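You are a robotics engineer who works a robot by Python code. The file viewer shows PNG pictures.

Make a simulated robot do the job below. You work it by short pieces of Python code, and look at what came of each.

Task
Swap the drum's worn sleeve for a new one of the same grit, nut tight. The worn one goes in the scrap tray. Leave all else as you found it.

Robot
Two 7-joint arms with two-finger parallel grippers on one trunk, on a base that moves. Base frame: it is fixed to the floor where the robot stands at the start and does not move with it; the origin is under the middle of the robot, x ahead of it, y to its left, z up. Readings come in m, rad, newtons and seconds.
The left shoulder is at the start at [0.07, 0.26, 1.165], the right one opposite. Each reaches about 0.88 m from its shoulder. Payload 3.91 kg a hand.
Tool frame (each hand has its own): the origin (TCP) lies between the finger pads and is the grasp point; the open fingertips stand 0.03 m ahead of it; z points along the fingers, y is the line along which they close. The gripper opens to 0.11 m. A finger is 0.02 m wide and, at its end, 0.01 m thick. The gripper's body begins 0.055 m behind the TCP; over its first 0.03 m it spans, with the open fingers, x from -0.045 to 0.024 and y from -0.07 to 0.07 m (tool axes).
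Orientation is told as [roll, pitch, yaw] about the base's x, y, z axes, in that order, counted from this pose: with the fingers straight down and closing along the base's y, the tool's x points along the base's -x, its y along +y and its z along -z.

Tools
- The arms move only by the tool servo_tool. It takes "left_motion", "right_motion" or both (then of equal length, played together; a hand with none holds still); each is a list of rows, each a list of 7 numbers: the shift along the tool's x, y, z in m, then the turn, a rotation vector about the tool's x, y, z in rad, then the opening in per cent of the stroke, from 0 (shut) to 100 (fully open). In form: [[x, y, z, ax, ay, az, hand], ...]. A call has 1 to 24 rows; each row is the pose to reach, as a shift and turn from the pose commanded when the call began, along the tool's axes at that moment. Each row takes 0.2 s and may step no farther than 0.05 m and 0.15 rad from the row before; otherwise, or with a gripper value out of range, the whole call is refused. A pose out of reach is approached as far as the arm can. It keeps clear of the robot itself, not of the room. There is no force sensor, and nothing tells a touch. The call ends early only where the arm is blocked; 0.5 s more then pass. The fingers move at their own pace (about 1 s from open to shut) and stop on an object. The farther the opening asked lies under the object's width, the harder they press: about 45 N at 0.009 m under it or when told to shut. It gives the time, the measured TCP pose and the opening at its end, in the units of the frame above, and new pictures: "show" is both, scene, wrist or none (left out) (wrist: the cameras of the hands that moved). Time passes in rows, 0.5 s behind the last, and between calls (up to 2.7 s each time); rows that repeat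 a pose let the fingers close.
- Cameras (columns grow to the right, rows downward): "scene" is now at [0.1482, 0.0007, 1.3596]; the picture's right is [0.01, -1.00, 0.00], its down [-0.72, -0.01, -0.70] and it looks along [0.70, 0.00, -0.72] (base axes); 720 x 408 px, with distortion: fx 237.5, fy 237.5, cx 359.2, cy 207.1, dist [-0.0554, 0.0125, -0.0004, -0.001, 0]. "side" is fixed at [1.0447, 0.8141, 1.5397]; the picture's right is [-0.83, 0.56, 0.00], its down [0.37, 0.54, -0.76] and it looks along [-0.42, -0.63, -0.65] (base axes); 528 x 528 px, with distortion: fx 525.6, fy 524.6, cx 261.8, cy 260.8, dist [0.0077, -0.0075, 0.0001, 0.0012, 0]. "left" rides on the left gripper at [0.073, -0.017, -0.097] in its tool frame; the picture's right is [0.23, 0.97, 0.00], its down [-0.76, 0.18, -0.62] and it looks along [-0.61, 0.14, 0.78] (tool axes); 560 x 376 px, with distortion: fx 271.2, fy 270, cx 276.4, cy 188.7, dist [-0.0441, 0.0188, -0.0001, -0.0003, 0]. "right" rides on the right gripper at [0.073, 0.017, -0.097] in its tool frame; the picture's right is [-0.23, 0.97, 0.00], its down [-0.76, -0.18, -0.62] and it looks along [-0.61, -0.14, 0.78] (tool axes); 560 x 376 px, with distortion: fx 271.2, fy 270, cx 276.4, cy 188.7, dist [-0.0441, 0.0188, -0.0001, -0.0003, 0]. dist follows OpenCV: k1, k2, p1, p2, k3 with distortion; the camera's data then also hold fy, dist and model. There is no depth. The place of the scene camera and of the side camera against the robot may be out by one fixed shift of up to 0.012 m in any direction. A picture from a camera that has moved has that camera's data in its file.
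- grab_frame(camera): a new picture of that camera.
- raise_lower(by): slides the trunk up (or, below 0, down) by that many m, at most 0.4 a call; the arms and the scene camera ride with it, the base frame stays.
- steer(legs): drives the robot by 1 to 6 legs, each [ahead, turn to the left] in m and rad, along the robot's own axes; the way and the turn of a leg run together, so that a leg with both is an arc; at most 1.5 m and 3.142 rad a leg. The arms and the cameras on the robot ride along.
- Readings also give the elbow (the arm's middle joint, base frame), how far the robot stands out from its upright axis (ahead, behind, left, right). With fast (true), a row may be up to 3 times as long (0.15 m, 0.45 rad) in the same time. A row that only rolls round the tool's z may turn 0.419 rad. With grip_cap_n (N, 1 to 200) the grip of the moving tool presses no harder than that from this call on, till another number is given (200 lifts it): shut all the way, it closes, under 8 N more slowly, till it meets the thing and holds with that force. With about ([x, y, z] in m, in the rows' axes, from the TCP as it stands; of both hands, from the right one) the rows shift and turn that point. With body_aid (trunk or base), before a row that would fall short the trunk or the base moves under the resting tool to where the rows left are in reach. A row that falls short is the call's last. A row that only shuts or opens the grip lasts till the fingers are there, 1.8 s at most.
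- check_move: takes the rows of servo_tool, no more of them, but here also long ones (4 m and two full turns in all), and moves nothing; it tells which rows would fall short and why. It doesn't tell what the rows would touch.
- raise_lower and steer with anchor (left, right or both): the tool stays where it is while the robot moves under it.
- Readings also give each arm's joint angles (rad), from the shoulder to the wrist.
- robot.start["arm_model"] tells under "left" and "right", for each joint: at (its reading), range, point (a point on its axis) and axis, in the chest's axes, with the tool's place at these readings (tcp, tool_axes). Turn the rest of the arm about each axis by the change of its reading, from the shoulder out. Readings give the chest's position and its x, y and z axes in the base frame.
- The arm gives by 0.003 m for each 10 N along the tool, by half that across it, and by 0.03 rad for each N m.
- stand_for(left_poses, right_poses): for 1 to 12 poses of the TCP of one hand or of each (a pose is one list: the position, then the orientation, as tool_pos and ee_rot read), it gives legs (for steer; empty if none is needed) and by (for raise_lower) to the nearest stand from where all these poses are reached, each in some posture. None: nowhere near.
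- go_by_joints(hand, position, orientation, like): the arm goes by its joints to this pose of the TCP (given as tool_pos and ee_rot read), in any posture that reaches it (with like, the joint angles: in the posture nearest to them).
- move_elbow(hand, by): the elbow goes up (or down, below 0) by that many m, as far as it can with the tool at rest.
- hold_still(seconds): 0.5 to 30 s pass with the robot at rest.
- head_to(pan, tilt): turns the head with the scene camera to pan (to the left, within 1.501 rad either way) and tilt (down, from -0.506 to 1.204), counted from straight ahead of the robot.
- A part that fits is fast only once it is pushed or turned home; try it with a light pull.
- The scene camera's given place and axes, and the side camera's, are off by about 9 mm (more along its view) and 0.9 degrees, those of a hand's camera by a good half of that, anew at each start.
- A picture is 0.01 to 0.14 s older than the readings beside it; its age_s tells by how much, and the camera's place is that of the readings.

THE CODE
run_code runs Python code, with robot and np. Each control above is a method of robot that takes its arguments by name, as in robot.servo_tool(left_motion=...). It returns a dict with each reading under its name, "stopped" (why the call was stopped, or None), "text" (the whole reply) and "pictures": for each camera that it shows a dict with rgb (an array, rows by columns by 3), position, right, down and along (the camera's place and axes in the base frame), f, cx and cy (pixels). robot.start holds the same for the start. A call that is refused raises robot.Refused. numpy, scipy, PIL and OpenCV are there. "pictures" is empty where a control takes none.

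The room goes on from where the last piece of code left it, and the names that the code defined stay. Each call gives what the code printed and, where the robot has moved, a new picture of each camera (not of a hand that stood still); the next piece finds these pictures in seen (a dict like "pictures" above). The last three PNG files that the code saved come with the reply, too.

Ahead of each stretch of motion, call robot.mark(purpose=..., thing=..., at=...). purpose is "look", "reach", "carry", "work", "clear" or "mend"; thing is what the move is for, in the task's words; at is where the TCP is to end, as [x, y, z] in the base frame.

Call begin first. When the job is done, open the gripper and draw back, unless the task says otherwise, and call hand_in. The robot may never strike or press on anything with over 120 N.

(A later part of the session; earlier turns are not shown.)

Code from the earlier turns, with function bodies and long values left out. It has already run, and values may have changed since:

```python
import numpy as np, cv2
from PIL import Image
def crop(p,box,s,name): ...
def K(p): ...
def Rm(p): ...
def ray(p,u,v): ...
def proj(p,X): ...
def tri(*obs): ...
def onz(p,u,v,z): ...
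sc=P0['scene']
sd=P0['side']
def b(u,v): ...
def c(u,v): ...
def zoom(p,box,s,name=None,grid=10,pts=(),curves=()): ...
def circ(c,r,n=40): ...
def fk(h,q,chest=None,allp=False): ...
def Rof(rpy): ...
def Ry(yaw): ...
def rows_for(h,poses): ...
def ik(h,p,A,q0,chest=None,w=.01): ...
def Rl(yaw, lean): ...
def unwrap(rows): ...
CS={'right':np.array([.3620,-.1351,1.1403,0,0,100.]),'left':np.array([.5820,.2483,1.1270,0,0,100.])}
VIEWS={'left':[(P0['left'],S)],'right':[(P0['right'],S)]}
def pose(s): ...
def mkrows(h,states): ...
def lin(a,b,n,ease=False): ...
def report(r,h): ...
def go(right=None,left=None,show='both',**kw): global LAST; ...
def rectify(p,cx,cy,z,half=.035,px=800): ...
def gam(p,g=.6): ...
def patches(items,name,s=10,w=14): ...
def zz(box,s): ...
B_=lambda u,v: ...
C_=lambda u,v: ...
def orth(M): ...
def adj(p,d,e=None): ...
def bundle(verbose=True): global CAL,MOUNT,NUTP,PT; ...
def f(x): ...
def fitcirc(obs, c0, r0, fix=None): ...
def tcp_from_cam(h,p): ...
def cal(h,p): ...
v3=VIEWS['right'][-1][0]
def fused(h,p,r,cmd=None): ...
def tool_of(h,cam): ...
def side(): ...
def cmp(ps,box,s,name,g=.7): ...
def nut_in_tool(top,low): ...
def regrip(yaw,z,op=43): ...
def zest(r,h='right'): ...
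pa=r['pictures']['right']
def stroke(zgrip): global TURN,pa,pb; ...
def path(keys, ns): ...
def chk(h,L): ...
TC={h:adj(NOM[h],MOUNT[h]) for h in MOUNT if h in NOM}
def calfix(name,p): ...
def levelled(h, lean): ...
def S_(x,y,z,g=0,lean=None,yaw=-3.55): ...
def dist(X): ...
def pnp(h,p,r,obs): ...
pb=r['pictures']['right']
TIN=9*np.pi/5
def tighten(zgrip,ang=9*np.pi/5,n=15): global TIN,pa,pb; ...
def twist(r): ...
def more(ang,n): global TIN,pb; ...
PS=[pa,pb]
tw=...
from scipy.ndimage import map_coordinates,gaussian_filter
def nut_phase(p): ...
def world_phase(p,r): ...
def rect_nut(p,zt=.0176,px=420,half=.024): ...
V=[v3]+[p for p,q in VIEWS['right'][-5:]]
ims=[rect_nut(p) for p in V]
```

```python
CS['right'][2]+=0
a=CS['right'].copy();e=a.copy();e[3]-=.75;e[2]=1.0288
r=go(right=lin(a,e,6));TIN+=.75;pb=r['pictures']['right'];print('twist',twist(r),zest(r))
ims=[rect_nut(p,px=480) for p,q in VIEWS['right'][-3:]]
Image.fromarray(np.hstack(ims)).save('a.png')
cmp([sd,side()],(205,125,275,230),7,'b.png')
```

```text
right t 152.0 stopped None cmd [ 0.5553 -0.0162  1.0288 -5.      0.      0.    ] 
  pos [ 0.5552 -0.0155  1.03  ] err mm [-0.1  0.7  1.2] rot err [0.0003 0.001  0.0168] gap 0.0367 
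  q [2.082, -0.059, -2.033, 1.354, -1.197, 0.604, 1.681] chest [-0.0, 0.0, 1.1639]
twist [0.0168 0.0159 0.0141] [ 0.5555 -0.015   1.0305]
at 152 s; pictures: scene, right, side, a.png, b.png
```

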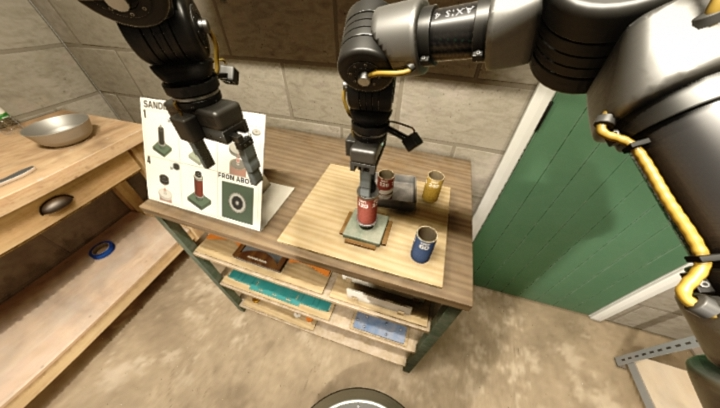

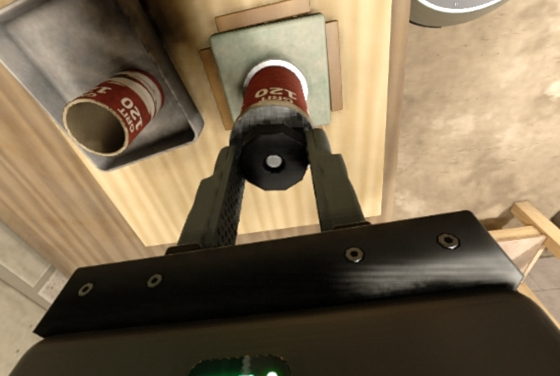

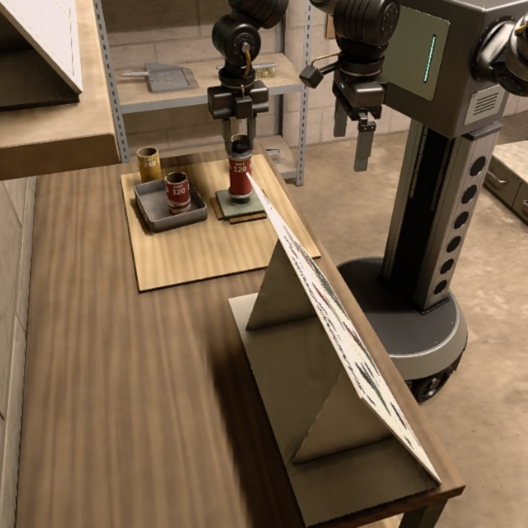

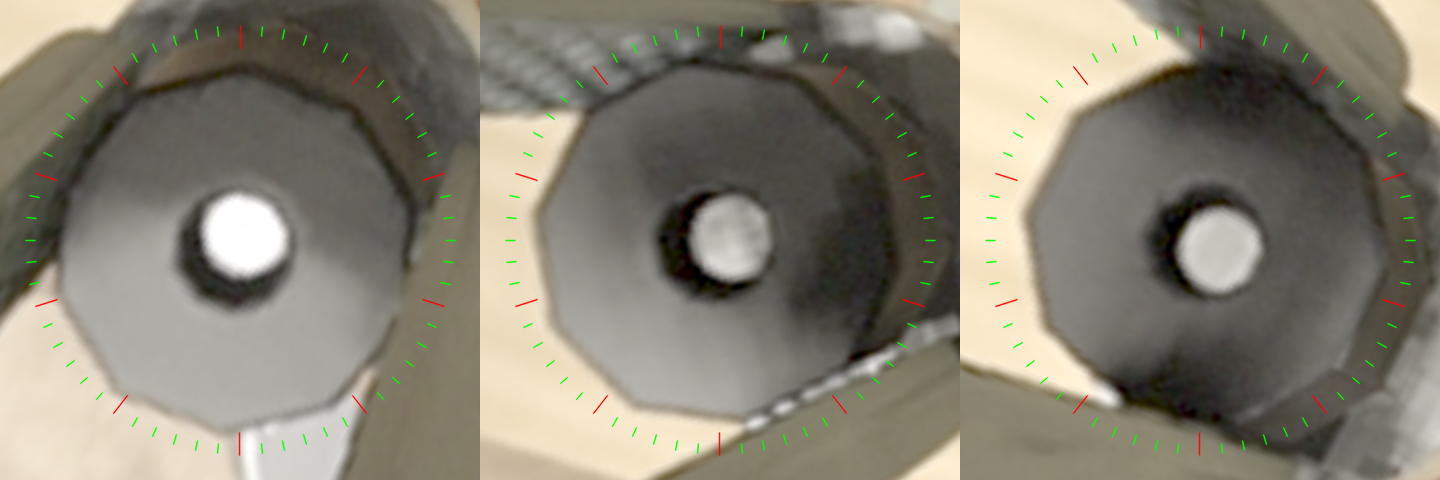

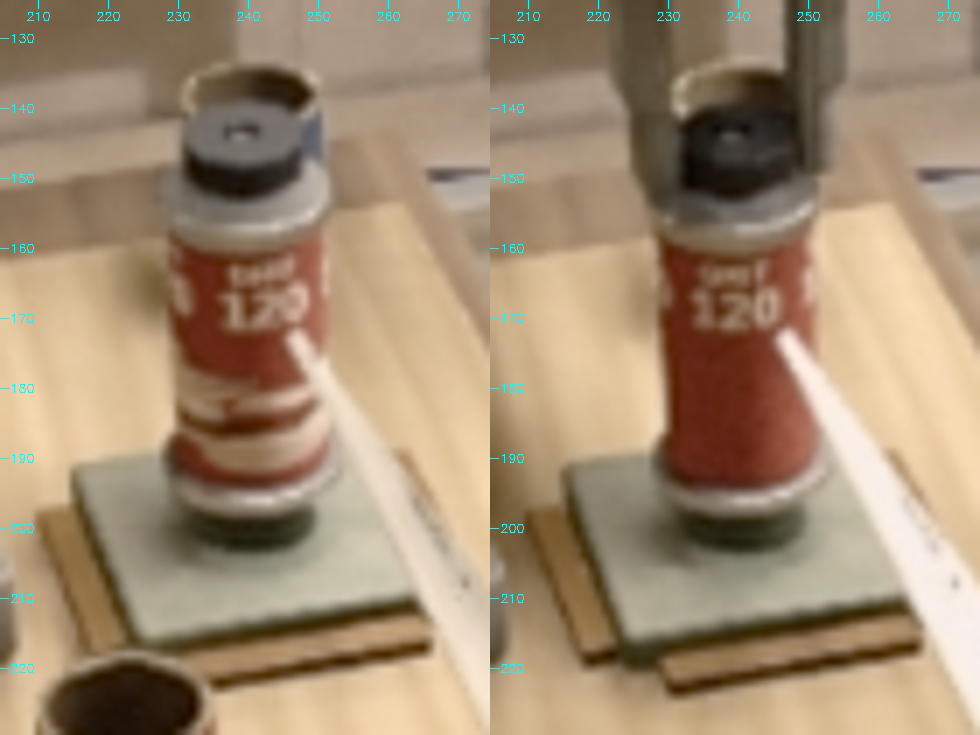

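```python
a=CS['right'].copy();e=a.copy();e[3]-=.33
r=go(right=lin(a,e,3));TIN+=.33;pb=r['pictures']['right'];print('twist',twist(r),zest(r))
ims=[rect_nut(p,px=480) for p,q in VIEWS['right'][-3:]]
Image.fromarray(np.hstack(ims)).save('a.png')
cmp([v3,pb],(235,95,315,200),8,'b.png')
```

```text
right t 153.0 stopped None cmd [ 0.5553 -0.0162  1.0288 -5.33    0.      0.    ] 
  pos [ 0.5552 -0.0156  1.0302] err mm [-0.1  0.6  1.4] rot err [ 0.0001  0.0036 -0.0062] gap 0.0346 
  q [2.075, -0.056, -2.023, 1.353, -1.21, 0.595, 2.025] chest [-0.0001, 0.0013, 1.1661]
twist [-0.0062 -0.0047 -0.0058] [ 0.5554 -0.0149  1.0312]
at 153 s; pictures: scene, right, side, a.png, b.png
```

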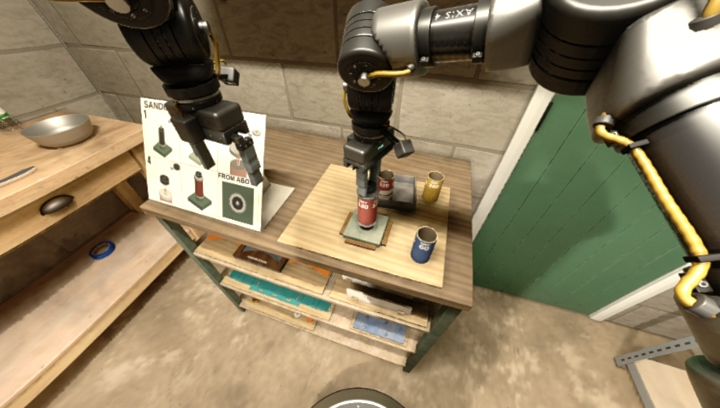

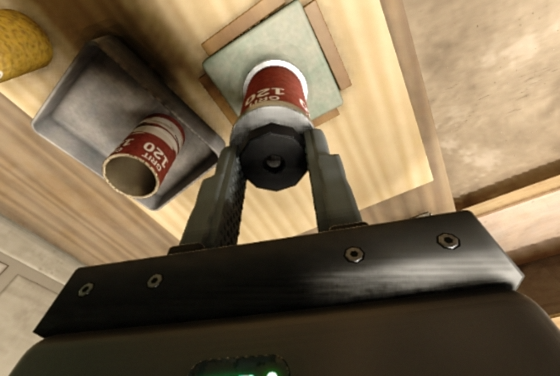

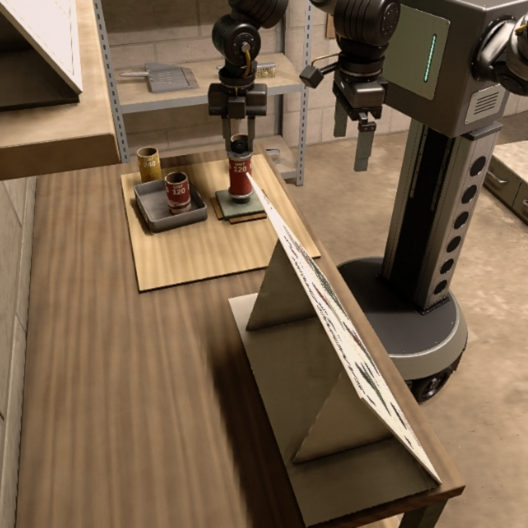

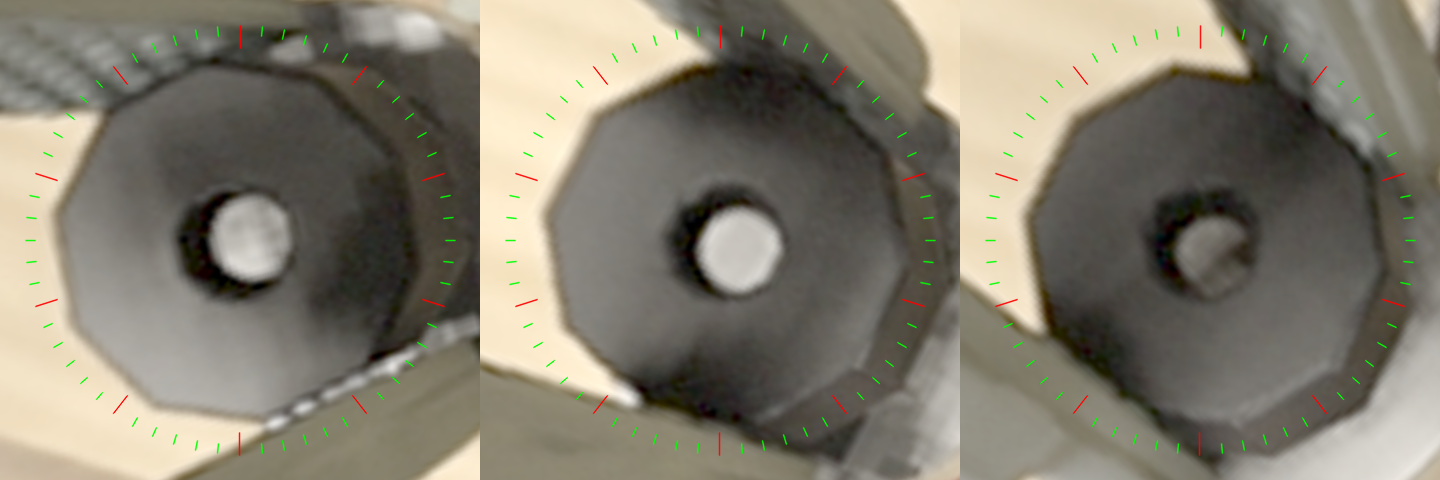

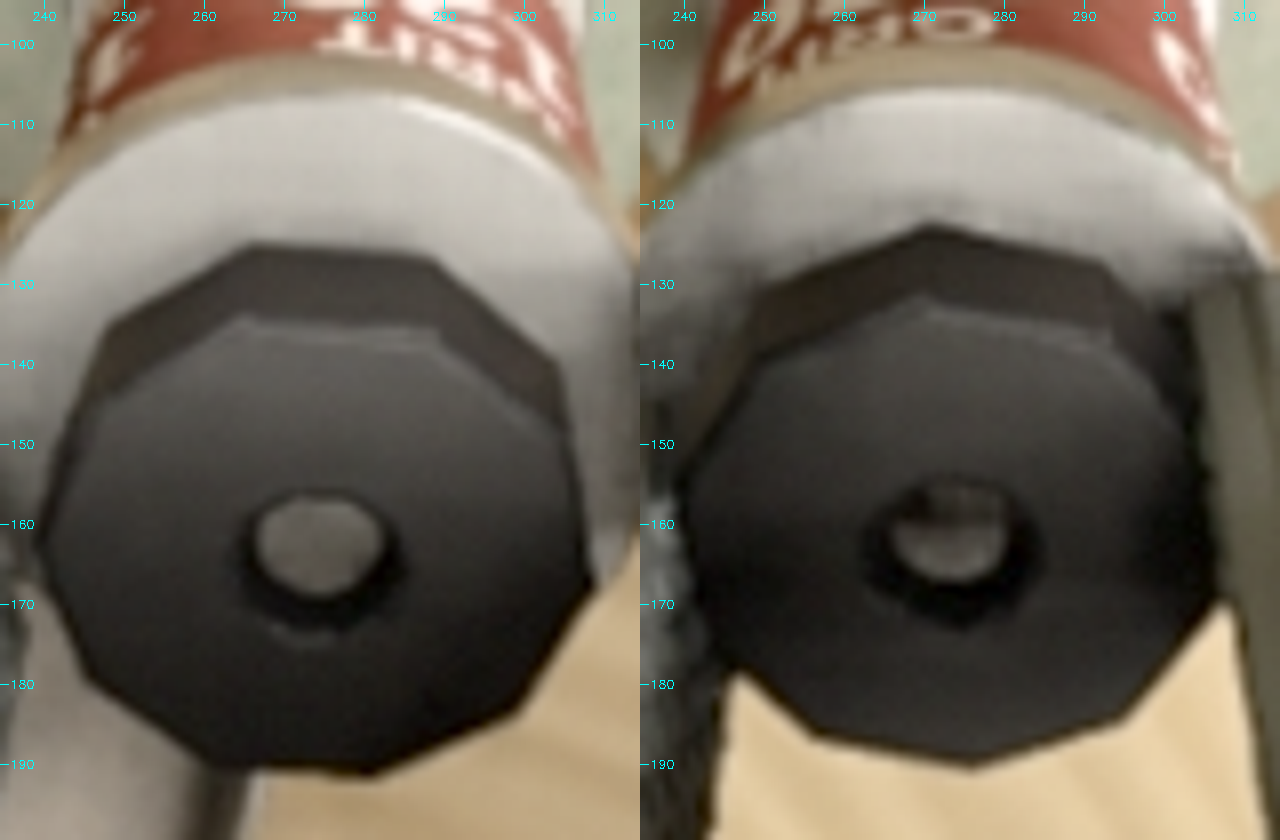

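```python
a=CS['right'].copy();a[5]=52;a[2]=1.030;yw=a[3]
L=[a]+path([a,[.5553,-.0162,1.07,yw,0,70],[.51,-.06,1.11,yw,0,95],[.40,-.18,1.13,yw,0,100]],[3,3,5]);chk('right',L)
robot.mark(purpose='clear',thing='nut',at=[.40,-.18,1.13])
r=go(right=L)
sdE=side();scE=robot.grab_frame(camera='scene')['pictures']['scene']
cmp([sd,sdE],(215,125,265,210),12,'a.png',.8)
Image.fromarray(np.vstack([zoom(gam(p,.9),(130,85,490,310),3,grid=0) for p in(sc,scE)])).save('b.png')
cmp([sd,sdE],(110,110,330,330),3,'c.png',.8)
```

```text
every row is in reach
right t 156.5 stopped None cmd [  0.4   -0.18   1.13  -5.33   0.   100.  ] 
  pos [ 0.3974 -0.1785  1.1319] err mm [-2.6  1.5  1.9] rot err [0.0015 0.0038 0.0008] gap 0.1086 
  q [2.424, 0.496, -1.861, 2.182, -1.234, 0.688, 2.311] chest [0.0002, 0.0014, 1.1659]
at 157 s; pictures: scene, right, side, a.png, b.png, c.png
```

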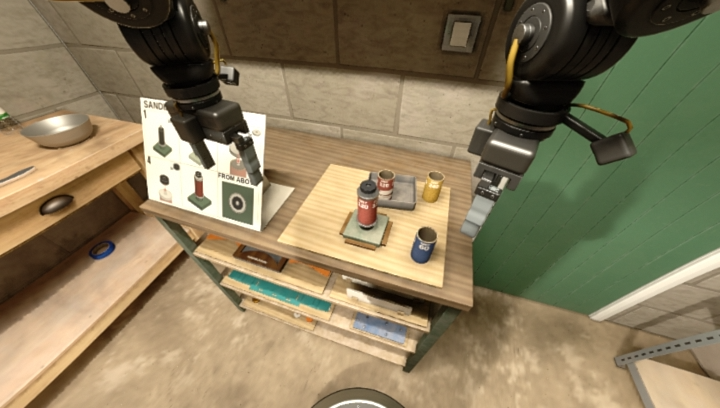

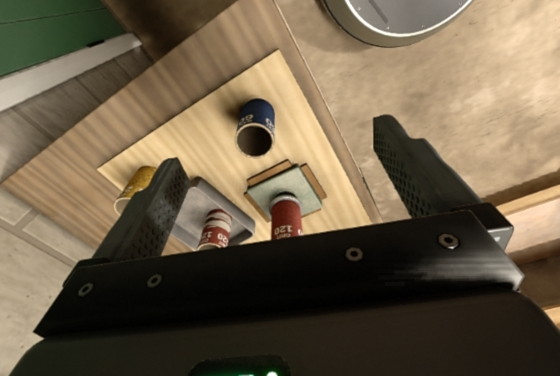

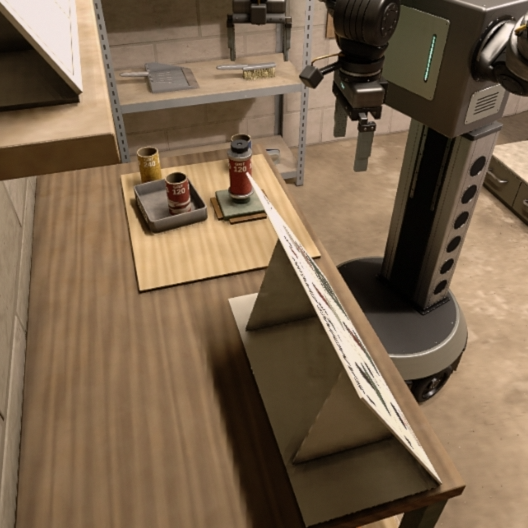

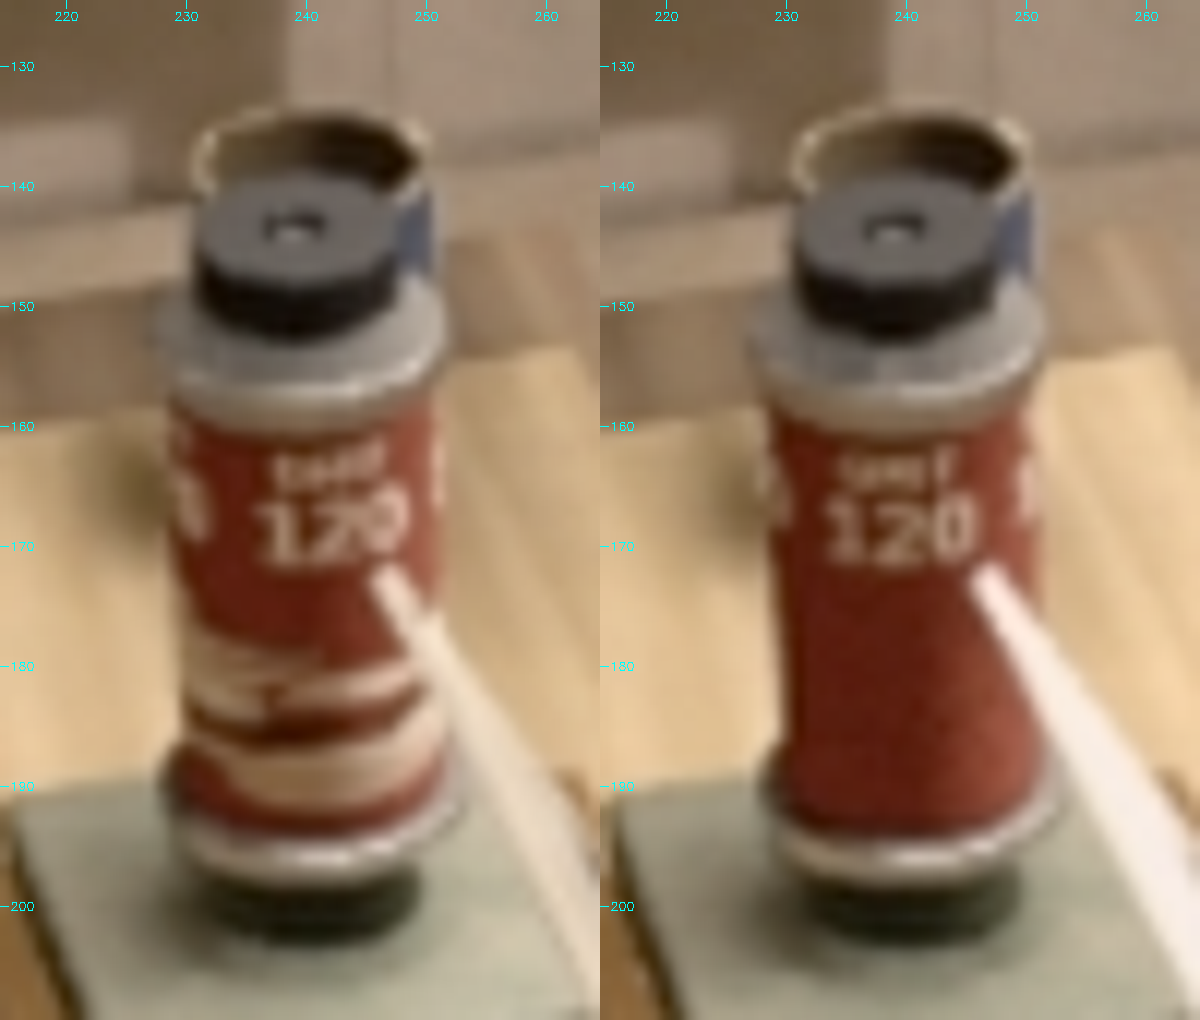

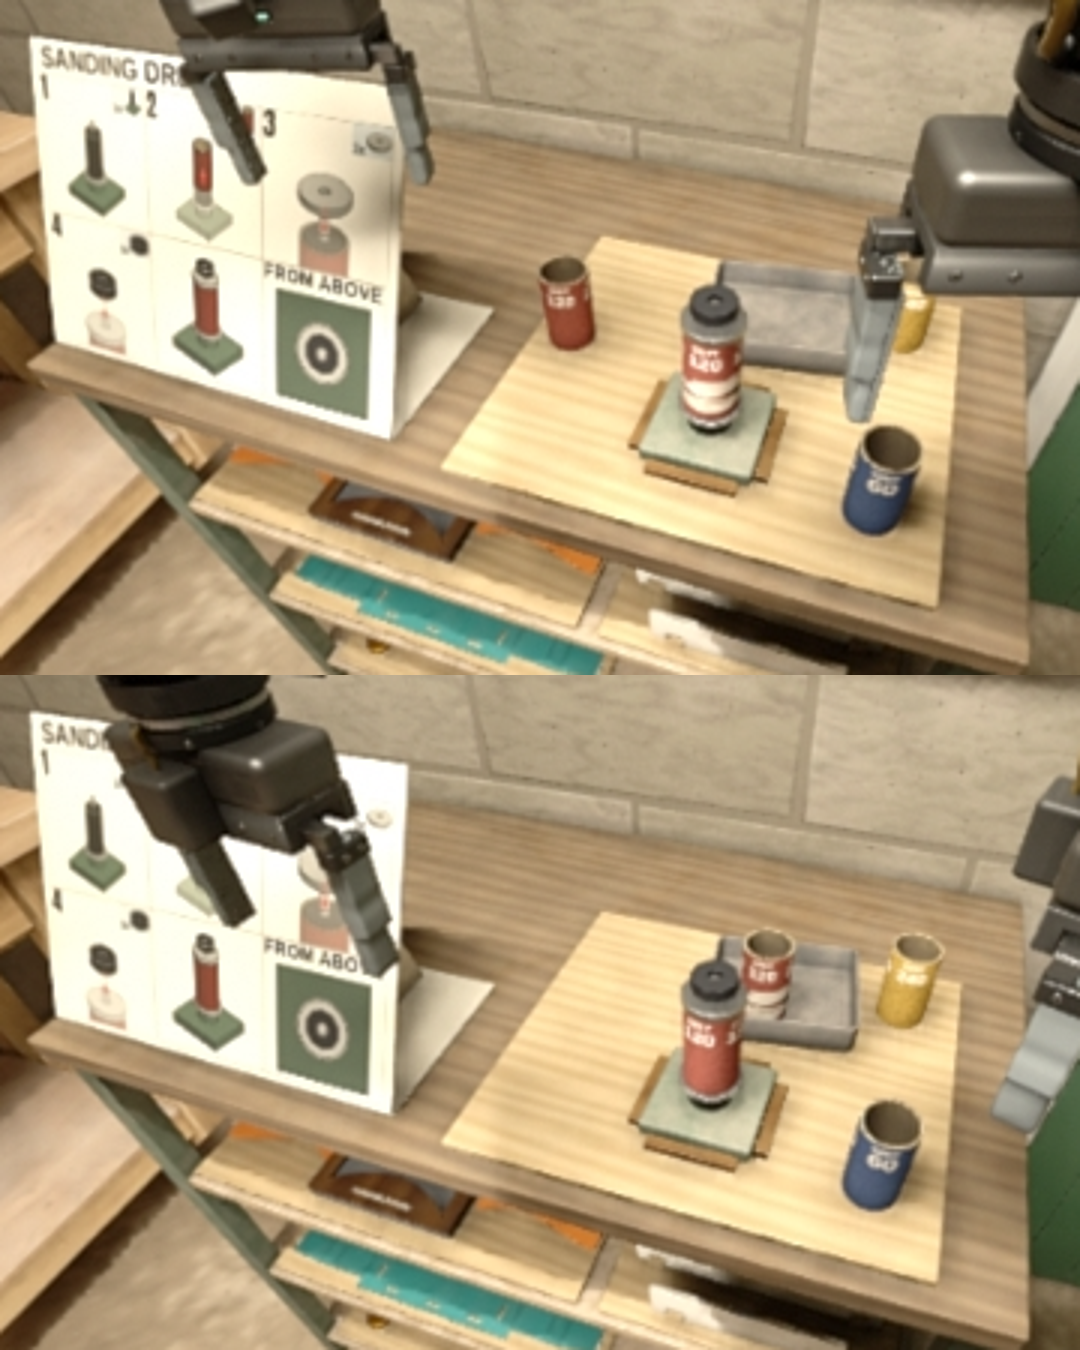

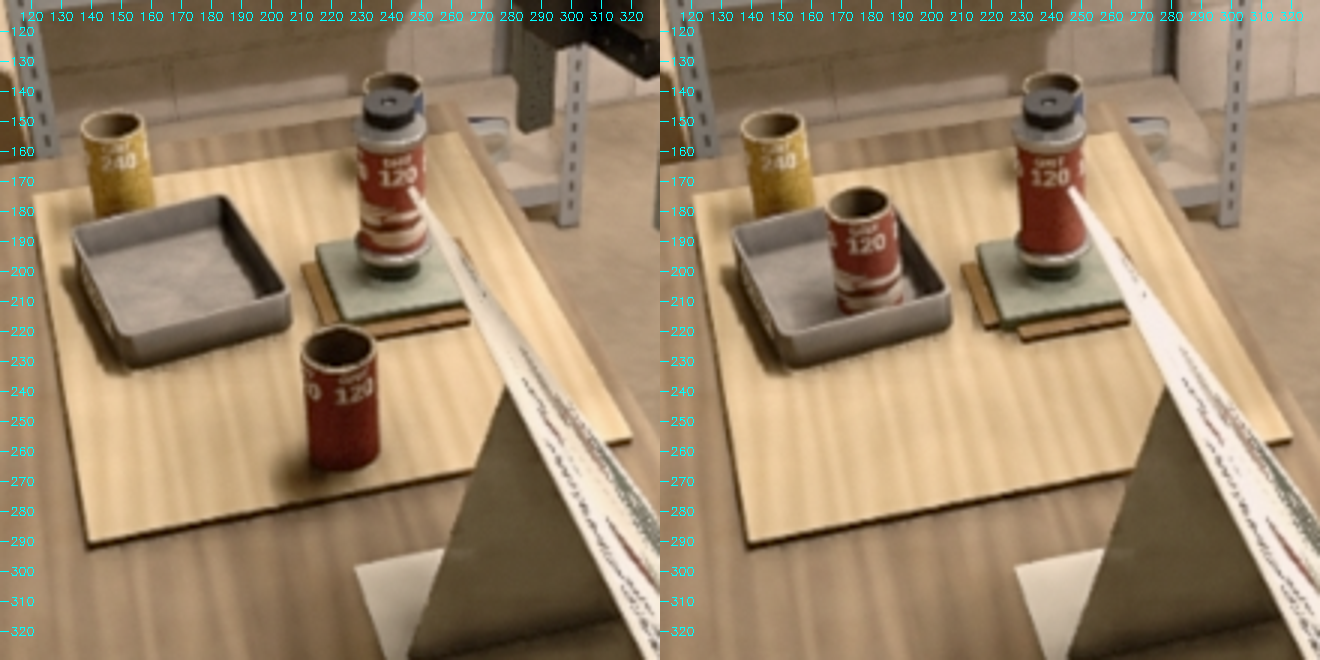

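Request:
hand_in()

```text
Handed in.
```

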